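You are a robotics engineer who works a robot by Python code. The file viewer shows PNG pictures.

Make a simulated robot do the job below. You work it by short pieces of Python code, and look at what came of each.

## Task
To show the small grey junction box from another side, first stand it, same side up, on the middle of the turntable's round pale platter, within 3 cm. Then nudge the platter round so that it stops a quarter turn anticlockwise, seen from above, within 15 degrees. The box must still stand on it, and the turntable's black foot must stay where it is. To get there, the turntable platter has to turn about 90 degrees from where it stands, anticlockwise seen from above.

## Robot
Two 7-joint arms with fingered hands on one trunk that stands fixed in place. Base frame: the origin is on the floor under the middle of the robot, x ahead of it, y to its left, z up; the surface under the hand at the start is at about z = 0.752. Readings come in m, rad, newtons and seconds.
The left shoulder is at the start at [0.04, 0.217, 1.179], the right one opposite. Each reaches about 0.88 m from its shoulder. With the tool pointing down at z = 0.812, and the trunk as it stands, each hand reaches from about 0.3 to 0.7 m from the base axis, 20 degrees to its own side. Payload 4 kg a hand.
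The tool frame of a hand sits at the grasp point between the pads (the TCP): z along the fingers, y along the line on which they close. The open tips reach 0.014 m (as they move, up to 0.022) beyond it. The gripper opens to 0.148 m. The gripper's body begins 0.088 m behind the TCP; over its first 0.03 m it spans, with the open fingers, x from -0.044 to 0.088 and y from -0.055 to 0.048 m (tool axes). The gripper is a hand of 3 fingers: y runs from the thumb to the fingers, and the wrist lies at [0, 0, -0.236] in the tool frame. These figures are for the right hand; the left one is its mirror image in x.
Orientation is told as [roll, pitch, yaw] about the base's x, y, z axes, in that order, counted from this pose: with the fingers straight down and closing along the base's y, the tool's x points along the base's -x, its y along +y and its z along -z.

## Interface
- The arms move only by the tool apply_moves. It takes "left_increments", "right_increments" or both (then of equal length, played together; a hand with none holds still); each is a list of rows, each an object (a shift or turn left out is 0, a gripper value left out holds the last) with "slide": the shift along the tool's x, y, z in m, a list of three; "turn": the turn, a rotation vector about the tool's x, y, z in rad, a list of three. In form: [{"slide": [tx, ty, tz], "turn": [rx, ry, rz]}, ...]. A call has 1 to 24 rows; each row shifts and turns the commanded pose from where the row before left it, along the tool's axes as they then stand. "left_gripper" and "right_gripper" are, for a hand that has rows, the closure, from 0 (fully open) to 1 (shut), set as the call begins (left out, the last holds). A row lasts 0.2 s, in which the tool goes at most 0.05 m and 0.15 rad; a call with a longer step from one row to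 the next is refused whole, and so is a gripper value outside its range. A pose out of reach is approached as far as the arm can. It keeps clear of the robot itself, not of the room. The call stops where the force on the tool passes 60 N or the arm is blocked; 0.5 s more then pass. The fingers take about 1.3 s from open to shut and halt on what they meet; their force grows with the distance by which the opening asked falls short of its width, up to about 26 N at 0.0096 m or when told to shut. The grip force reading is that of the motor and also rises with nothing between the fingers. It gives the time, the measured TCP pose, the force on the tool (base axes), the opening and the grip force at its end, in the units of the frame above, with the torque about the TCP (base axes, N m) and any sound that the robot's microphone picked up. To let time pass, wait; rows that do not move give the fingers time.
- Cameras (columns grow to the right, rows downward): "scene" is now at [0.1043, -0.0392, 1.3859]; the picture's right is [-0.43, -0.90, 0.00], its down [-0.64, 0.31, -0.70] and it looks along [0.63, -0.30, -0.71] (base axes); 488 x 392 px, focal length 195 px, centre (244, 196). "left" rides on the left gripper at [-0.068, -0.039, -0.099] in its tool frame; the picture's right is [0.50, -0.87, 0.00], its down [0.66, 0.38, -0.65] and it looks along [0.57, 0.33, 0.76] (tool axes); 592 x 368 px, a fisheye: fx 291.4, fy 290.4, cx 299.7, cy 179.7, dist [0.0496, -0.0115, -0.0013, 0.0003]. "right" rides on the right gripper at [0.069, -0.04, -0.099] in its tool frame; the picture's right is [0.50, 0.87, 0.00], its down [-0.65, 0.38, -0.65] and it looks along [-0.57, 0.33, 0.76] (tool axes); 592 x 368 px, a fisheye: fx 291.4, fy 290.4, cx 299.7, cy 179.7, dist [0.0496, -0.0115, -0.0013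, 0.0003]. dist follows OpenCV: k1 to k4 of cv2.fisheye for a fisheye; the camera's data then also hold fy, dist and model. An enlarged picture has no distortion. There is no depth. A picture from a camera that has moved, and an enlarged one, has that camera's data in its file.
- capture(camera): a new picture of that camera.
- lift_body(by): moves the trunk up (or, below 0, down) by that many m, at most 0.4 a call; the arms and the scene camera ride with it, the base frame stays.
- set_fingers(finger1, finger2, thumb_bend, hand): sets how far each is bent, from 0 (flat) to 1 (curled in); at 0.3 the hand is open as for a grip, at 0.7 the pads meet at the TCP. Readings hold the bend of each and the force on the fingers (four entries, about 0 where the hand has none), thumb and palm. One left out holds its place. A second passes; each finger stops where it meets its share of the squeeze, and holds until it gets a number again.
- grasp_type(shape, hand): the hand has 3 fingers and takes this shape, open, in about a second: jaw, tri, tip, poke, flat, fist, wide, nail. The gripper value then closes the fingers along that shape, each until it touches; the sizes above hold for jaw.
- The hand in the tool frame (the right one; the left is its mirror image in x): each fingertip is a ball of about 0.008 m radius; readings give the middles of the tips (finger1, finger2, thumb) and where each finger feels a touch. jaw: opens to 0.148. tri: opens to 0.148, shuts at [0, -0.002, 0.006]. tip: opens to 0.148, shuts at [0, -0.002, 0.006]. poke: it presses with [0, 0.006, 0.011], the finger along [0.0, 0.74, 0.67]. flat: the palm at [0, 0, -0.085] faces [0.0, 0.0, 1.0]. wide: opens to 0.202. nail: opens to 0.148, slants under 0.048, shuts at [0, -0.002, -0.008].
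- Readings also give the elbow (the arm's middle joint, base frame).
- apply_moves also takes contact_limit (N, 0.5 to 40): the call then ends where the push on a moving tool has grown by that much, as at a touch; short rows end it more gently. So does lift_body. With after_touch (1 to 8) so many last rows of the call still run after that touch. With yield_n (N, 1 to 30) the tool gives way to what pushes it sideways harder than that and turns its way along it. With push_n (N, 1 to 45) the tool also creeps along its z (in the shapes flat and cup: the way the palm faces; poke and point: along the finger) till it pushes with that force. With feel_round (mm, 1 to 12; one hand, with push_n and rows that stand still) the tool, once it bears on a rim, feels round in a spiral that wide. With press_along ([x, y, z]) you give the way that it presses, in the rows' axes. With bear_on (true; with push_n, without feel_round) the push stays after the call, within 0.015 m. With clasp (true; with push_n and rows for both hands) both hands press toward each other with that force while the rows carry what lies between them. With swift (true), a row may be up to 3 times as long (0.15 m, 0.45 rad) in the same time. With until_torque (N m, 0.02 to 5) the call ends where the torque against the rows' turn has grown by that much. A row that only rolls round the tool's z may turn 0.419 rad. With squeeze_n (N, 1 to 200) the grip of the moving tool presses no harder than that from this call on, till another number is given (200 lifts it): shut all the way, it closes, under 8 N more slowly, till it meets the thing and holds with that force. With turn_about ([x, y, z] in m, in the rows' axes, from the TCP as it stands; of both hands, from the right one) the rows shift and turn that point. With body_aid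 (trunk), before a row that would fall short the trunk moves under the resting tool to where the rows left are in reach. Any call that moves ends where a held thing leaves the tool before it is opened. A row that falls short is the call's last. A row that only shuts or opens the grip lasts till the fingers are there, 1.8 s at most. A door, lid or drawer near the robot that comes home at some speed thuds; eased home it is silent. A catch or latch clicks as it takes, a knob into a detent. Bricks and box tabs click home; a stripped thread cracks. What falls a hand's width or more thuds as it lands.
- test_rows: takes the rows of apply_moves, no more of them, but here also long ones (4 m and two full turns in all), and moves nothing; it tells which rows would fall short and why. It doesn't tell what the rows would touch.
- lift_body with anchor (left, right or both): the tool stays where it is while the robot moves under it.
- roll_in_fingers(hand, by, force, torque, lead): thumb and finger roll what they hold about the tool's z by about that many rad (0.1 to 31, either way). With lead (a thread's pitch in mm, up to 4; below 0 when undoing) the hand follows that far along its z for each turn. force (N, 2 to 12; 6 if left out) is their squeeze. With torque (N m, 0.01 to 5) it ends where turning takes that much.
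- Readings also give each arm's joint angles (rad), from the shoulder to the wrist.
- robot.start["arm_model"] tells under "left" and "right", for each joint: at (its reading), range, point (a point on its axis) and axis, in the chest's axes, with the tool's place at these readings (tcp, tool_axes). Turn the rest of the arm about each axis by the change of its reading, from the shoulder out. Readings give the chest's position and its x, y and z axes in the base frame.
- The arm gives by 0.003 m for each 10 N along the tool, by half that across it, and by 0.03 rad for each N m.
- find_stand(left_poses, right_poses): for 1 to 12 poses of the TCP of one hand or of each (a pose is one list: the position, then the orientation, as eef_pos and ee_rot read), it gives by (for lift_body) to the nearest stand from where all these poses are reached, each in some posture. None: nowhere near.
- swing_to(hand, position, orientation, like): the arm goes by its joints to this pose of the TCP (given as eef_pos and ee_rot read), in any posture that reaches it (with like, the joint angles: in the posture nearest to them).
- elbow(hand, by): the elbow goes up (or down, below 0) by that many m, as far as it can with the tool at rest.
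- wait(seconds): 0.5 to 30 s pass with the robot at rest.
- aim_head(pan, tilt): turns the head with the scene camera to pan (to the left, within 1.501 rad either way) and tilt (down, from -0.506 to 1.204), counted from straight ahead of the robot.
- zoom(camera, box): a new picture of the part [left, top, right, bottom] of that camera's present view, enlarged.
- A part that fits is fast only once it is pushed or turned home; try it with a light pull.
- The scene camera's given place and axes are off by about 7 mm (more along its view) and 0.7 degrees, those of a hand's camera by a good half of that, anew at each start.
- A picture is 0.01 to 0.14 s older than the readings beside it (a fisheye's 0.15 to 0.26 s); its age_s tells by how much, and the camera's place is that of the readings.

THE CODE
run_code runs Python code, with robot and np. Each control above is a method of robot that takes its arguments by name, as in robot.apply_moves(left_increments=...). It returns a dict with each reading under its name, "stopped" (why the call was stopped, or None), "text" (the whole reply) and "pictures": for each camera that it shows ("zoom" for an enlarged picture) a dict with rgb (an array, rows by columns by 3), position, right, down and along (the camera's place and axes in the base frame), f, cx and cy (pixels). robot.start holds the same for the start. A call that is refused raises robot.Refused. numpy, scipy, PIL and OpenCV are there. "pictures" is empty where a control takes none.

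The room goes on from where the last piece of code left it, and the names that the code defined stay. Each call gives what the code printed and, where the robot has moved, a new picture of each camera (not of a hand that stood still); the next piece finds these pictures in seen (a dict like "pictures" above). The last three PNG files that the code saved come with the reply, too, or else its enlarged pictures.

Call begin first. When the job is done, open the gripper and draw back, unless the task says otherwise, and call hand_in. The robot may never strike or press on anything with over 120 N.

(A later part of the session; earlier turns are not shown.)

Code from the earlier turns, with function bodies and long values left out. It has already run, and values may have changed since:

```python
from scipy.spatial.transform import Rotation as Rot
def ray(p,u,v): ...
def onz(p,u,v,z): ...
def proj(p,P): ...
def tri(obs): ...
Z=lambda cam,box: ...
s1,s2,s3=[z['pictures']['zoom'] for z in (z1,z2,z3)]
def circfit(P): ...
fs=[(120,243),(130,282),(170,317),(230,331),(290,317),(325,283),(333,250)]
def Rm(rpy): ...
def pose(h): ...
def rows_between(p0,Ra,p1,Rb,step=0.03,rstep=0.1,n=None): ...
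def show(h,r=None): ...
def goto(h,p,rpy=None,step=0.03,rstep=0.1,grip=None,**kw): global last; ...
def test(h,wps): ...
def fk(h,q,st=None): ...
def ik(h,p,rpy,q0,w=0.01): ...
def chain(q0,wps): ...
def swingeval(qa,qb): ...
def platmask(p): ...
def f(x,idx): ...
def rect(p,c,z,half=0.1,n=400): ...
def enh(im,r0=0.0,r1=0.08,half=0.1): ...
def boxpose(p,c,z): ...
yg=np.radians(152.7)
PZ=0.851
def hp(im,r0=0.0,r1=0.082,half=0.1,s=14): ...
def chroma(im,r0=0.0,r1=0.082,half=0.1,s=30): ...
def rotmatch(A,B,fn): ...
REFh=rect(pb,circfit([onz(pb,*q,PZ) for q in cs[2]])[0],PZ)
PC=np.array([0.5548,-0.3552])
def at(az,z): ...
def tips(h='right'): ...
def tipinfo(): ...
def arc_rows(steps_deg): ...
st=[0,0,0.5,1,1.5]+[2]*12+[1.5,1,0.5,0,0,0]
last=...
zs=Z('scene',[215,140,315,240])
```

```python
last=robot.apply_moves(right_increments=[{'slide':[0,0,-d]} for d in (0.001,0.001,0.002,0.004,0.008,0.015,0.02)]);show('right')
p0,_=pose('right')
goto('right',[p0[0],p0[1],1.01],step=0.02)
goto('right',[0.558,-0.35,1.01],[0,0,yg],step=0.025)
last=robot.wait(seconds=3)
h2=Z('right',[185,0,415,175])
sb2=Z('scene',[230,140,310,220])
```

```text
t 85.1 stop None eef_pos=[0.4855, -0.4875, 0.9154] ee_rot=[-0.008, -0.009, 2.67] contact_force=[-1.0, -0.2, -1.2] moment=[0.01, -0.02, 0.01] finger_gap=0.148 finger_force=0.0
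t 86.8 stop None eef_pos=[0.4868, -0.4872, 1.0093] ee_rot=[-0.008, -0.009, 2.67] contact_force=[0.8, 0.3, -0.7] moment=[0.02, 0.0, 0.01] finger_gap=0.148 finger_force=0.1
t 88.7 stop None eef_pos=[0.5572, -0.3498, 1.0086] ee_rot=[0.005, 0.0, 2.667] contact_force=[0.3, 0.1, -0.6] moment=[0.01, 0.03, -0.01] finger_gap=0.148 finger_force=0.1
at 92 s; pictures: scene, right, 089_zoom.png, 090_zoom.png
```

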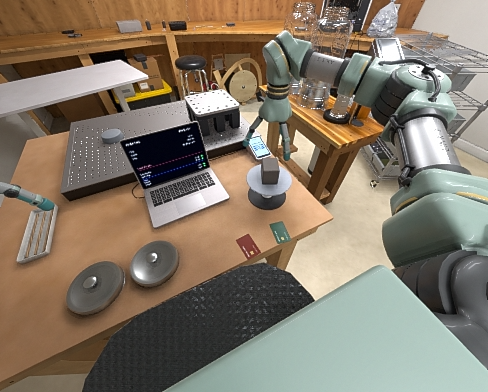

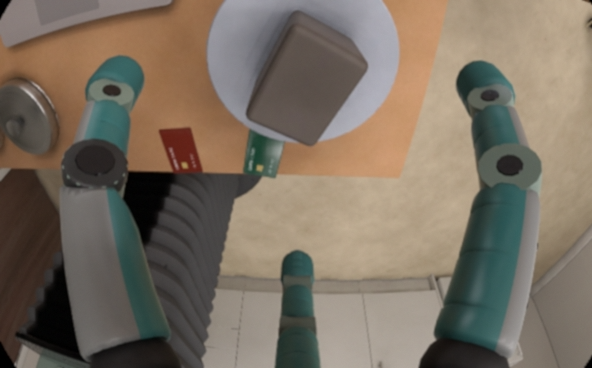

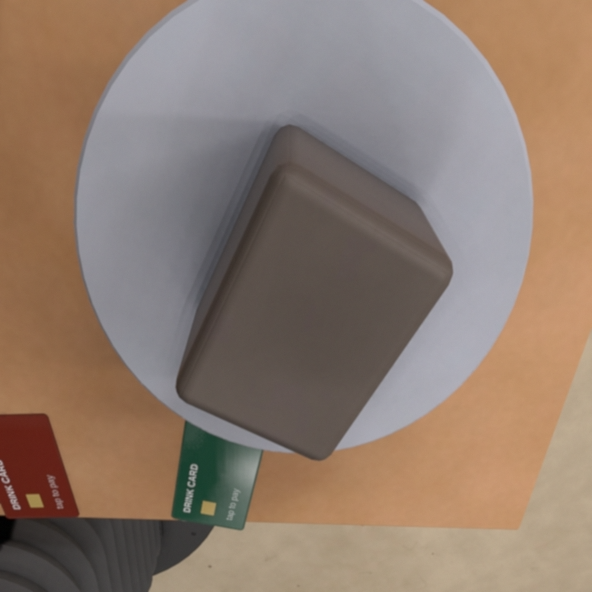

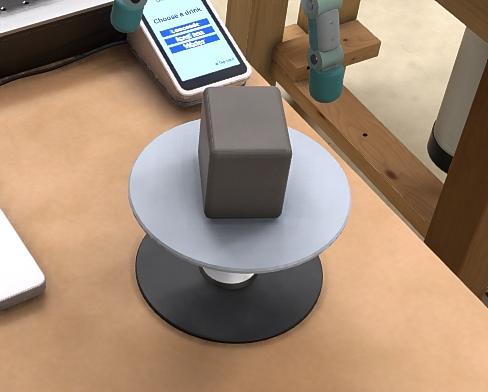

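```python
boxpose(h2,{'FL':(174,394),'FR':(281,160),'NR':(456,269),'NL':(324,464)},0.919)
rim2=[(76,210),(90,125),(130,50),(180,6),(440,12),(495,68),(524,135),(533,210),(521,285),(490,347),(430,410),(350,446),(260,450),(160,400),(100,315)]
cf=circfit([onz(h2,*q,PZ) for q in rim2]);print('platter',cf)
print('mottling',rotmatch(REFh,rect(h2,cf[0],PZ),chroma))
print('foot now',circfit([onz(sb2,*q,0.757) for q in [(136,268),(146,301),(180,329),(230,342),(280,331),(312,304),(323,272)]]),'start',circfit([onz(s2,*q,0.757) for q in fs]))
goto('right',[0.44,-0.42,1.08],[0,0,np.radians(120)],step=0.025)
last=robot.wait(seconds=3)
zf=Z('scene',[180,140,330,270])
```

```text
0.919 [ 0.5549 -0.3543  0.919 ] 0.0776 154.8 0.058 63.9
platter (array([ 0.5542, -0.3548]), np.float64(0.0879), np.float64(0.0005))
mottling ([(np.float64(0.32), np.float64(91.0)), (np.float64(0.32), np.float64(90.0)), (np.float64(0.31), np.float64(92.0))], [(np.float64(0.14), np.float64(29.0))])
foot now (array([ 0.5551, -0.3623]), np.float64(0.0806), np.float64(0.0011)) start (array([ 0.554 , -0.3615]), np.float64(0.0805), np.float64(0.0008))
t 93.7 stop None eef_pos=[0.4414, -0.42, 1.0806] ee_rot=[-0.002, 0.001, 2.09] contact_force=[-0.5, -0.1, -0.1] moment=[-0.01, 0.02, -0.01] finger_gap=0.148 finger_force=0.1
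at 97 s; pictures: scene, right, 094_zoom.png
```

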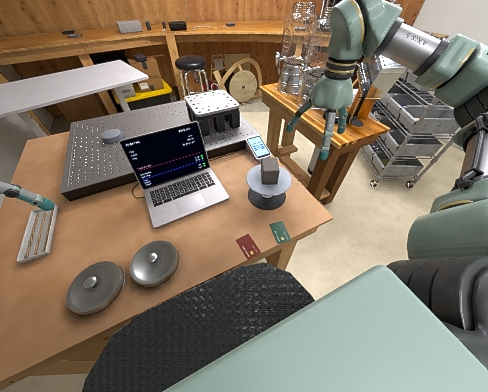

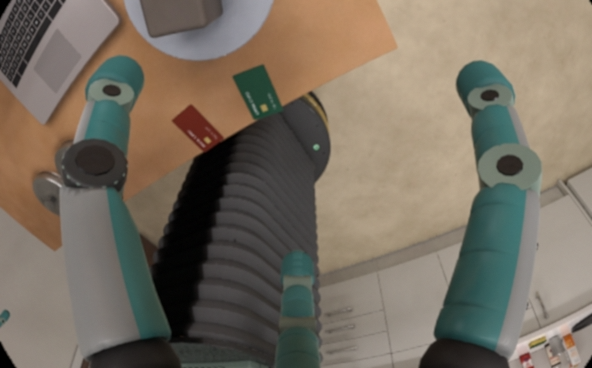

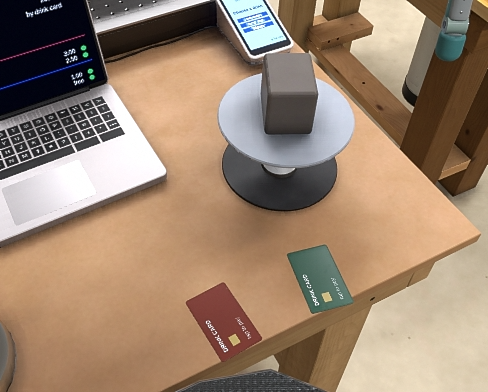

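Request:
hand_in()

```text
Handed in.
```

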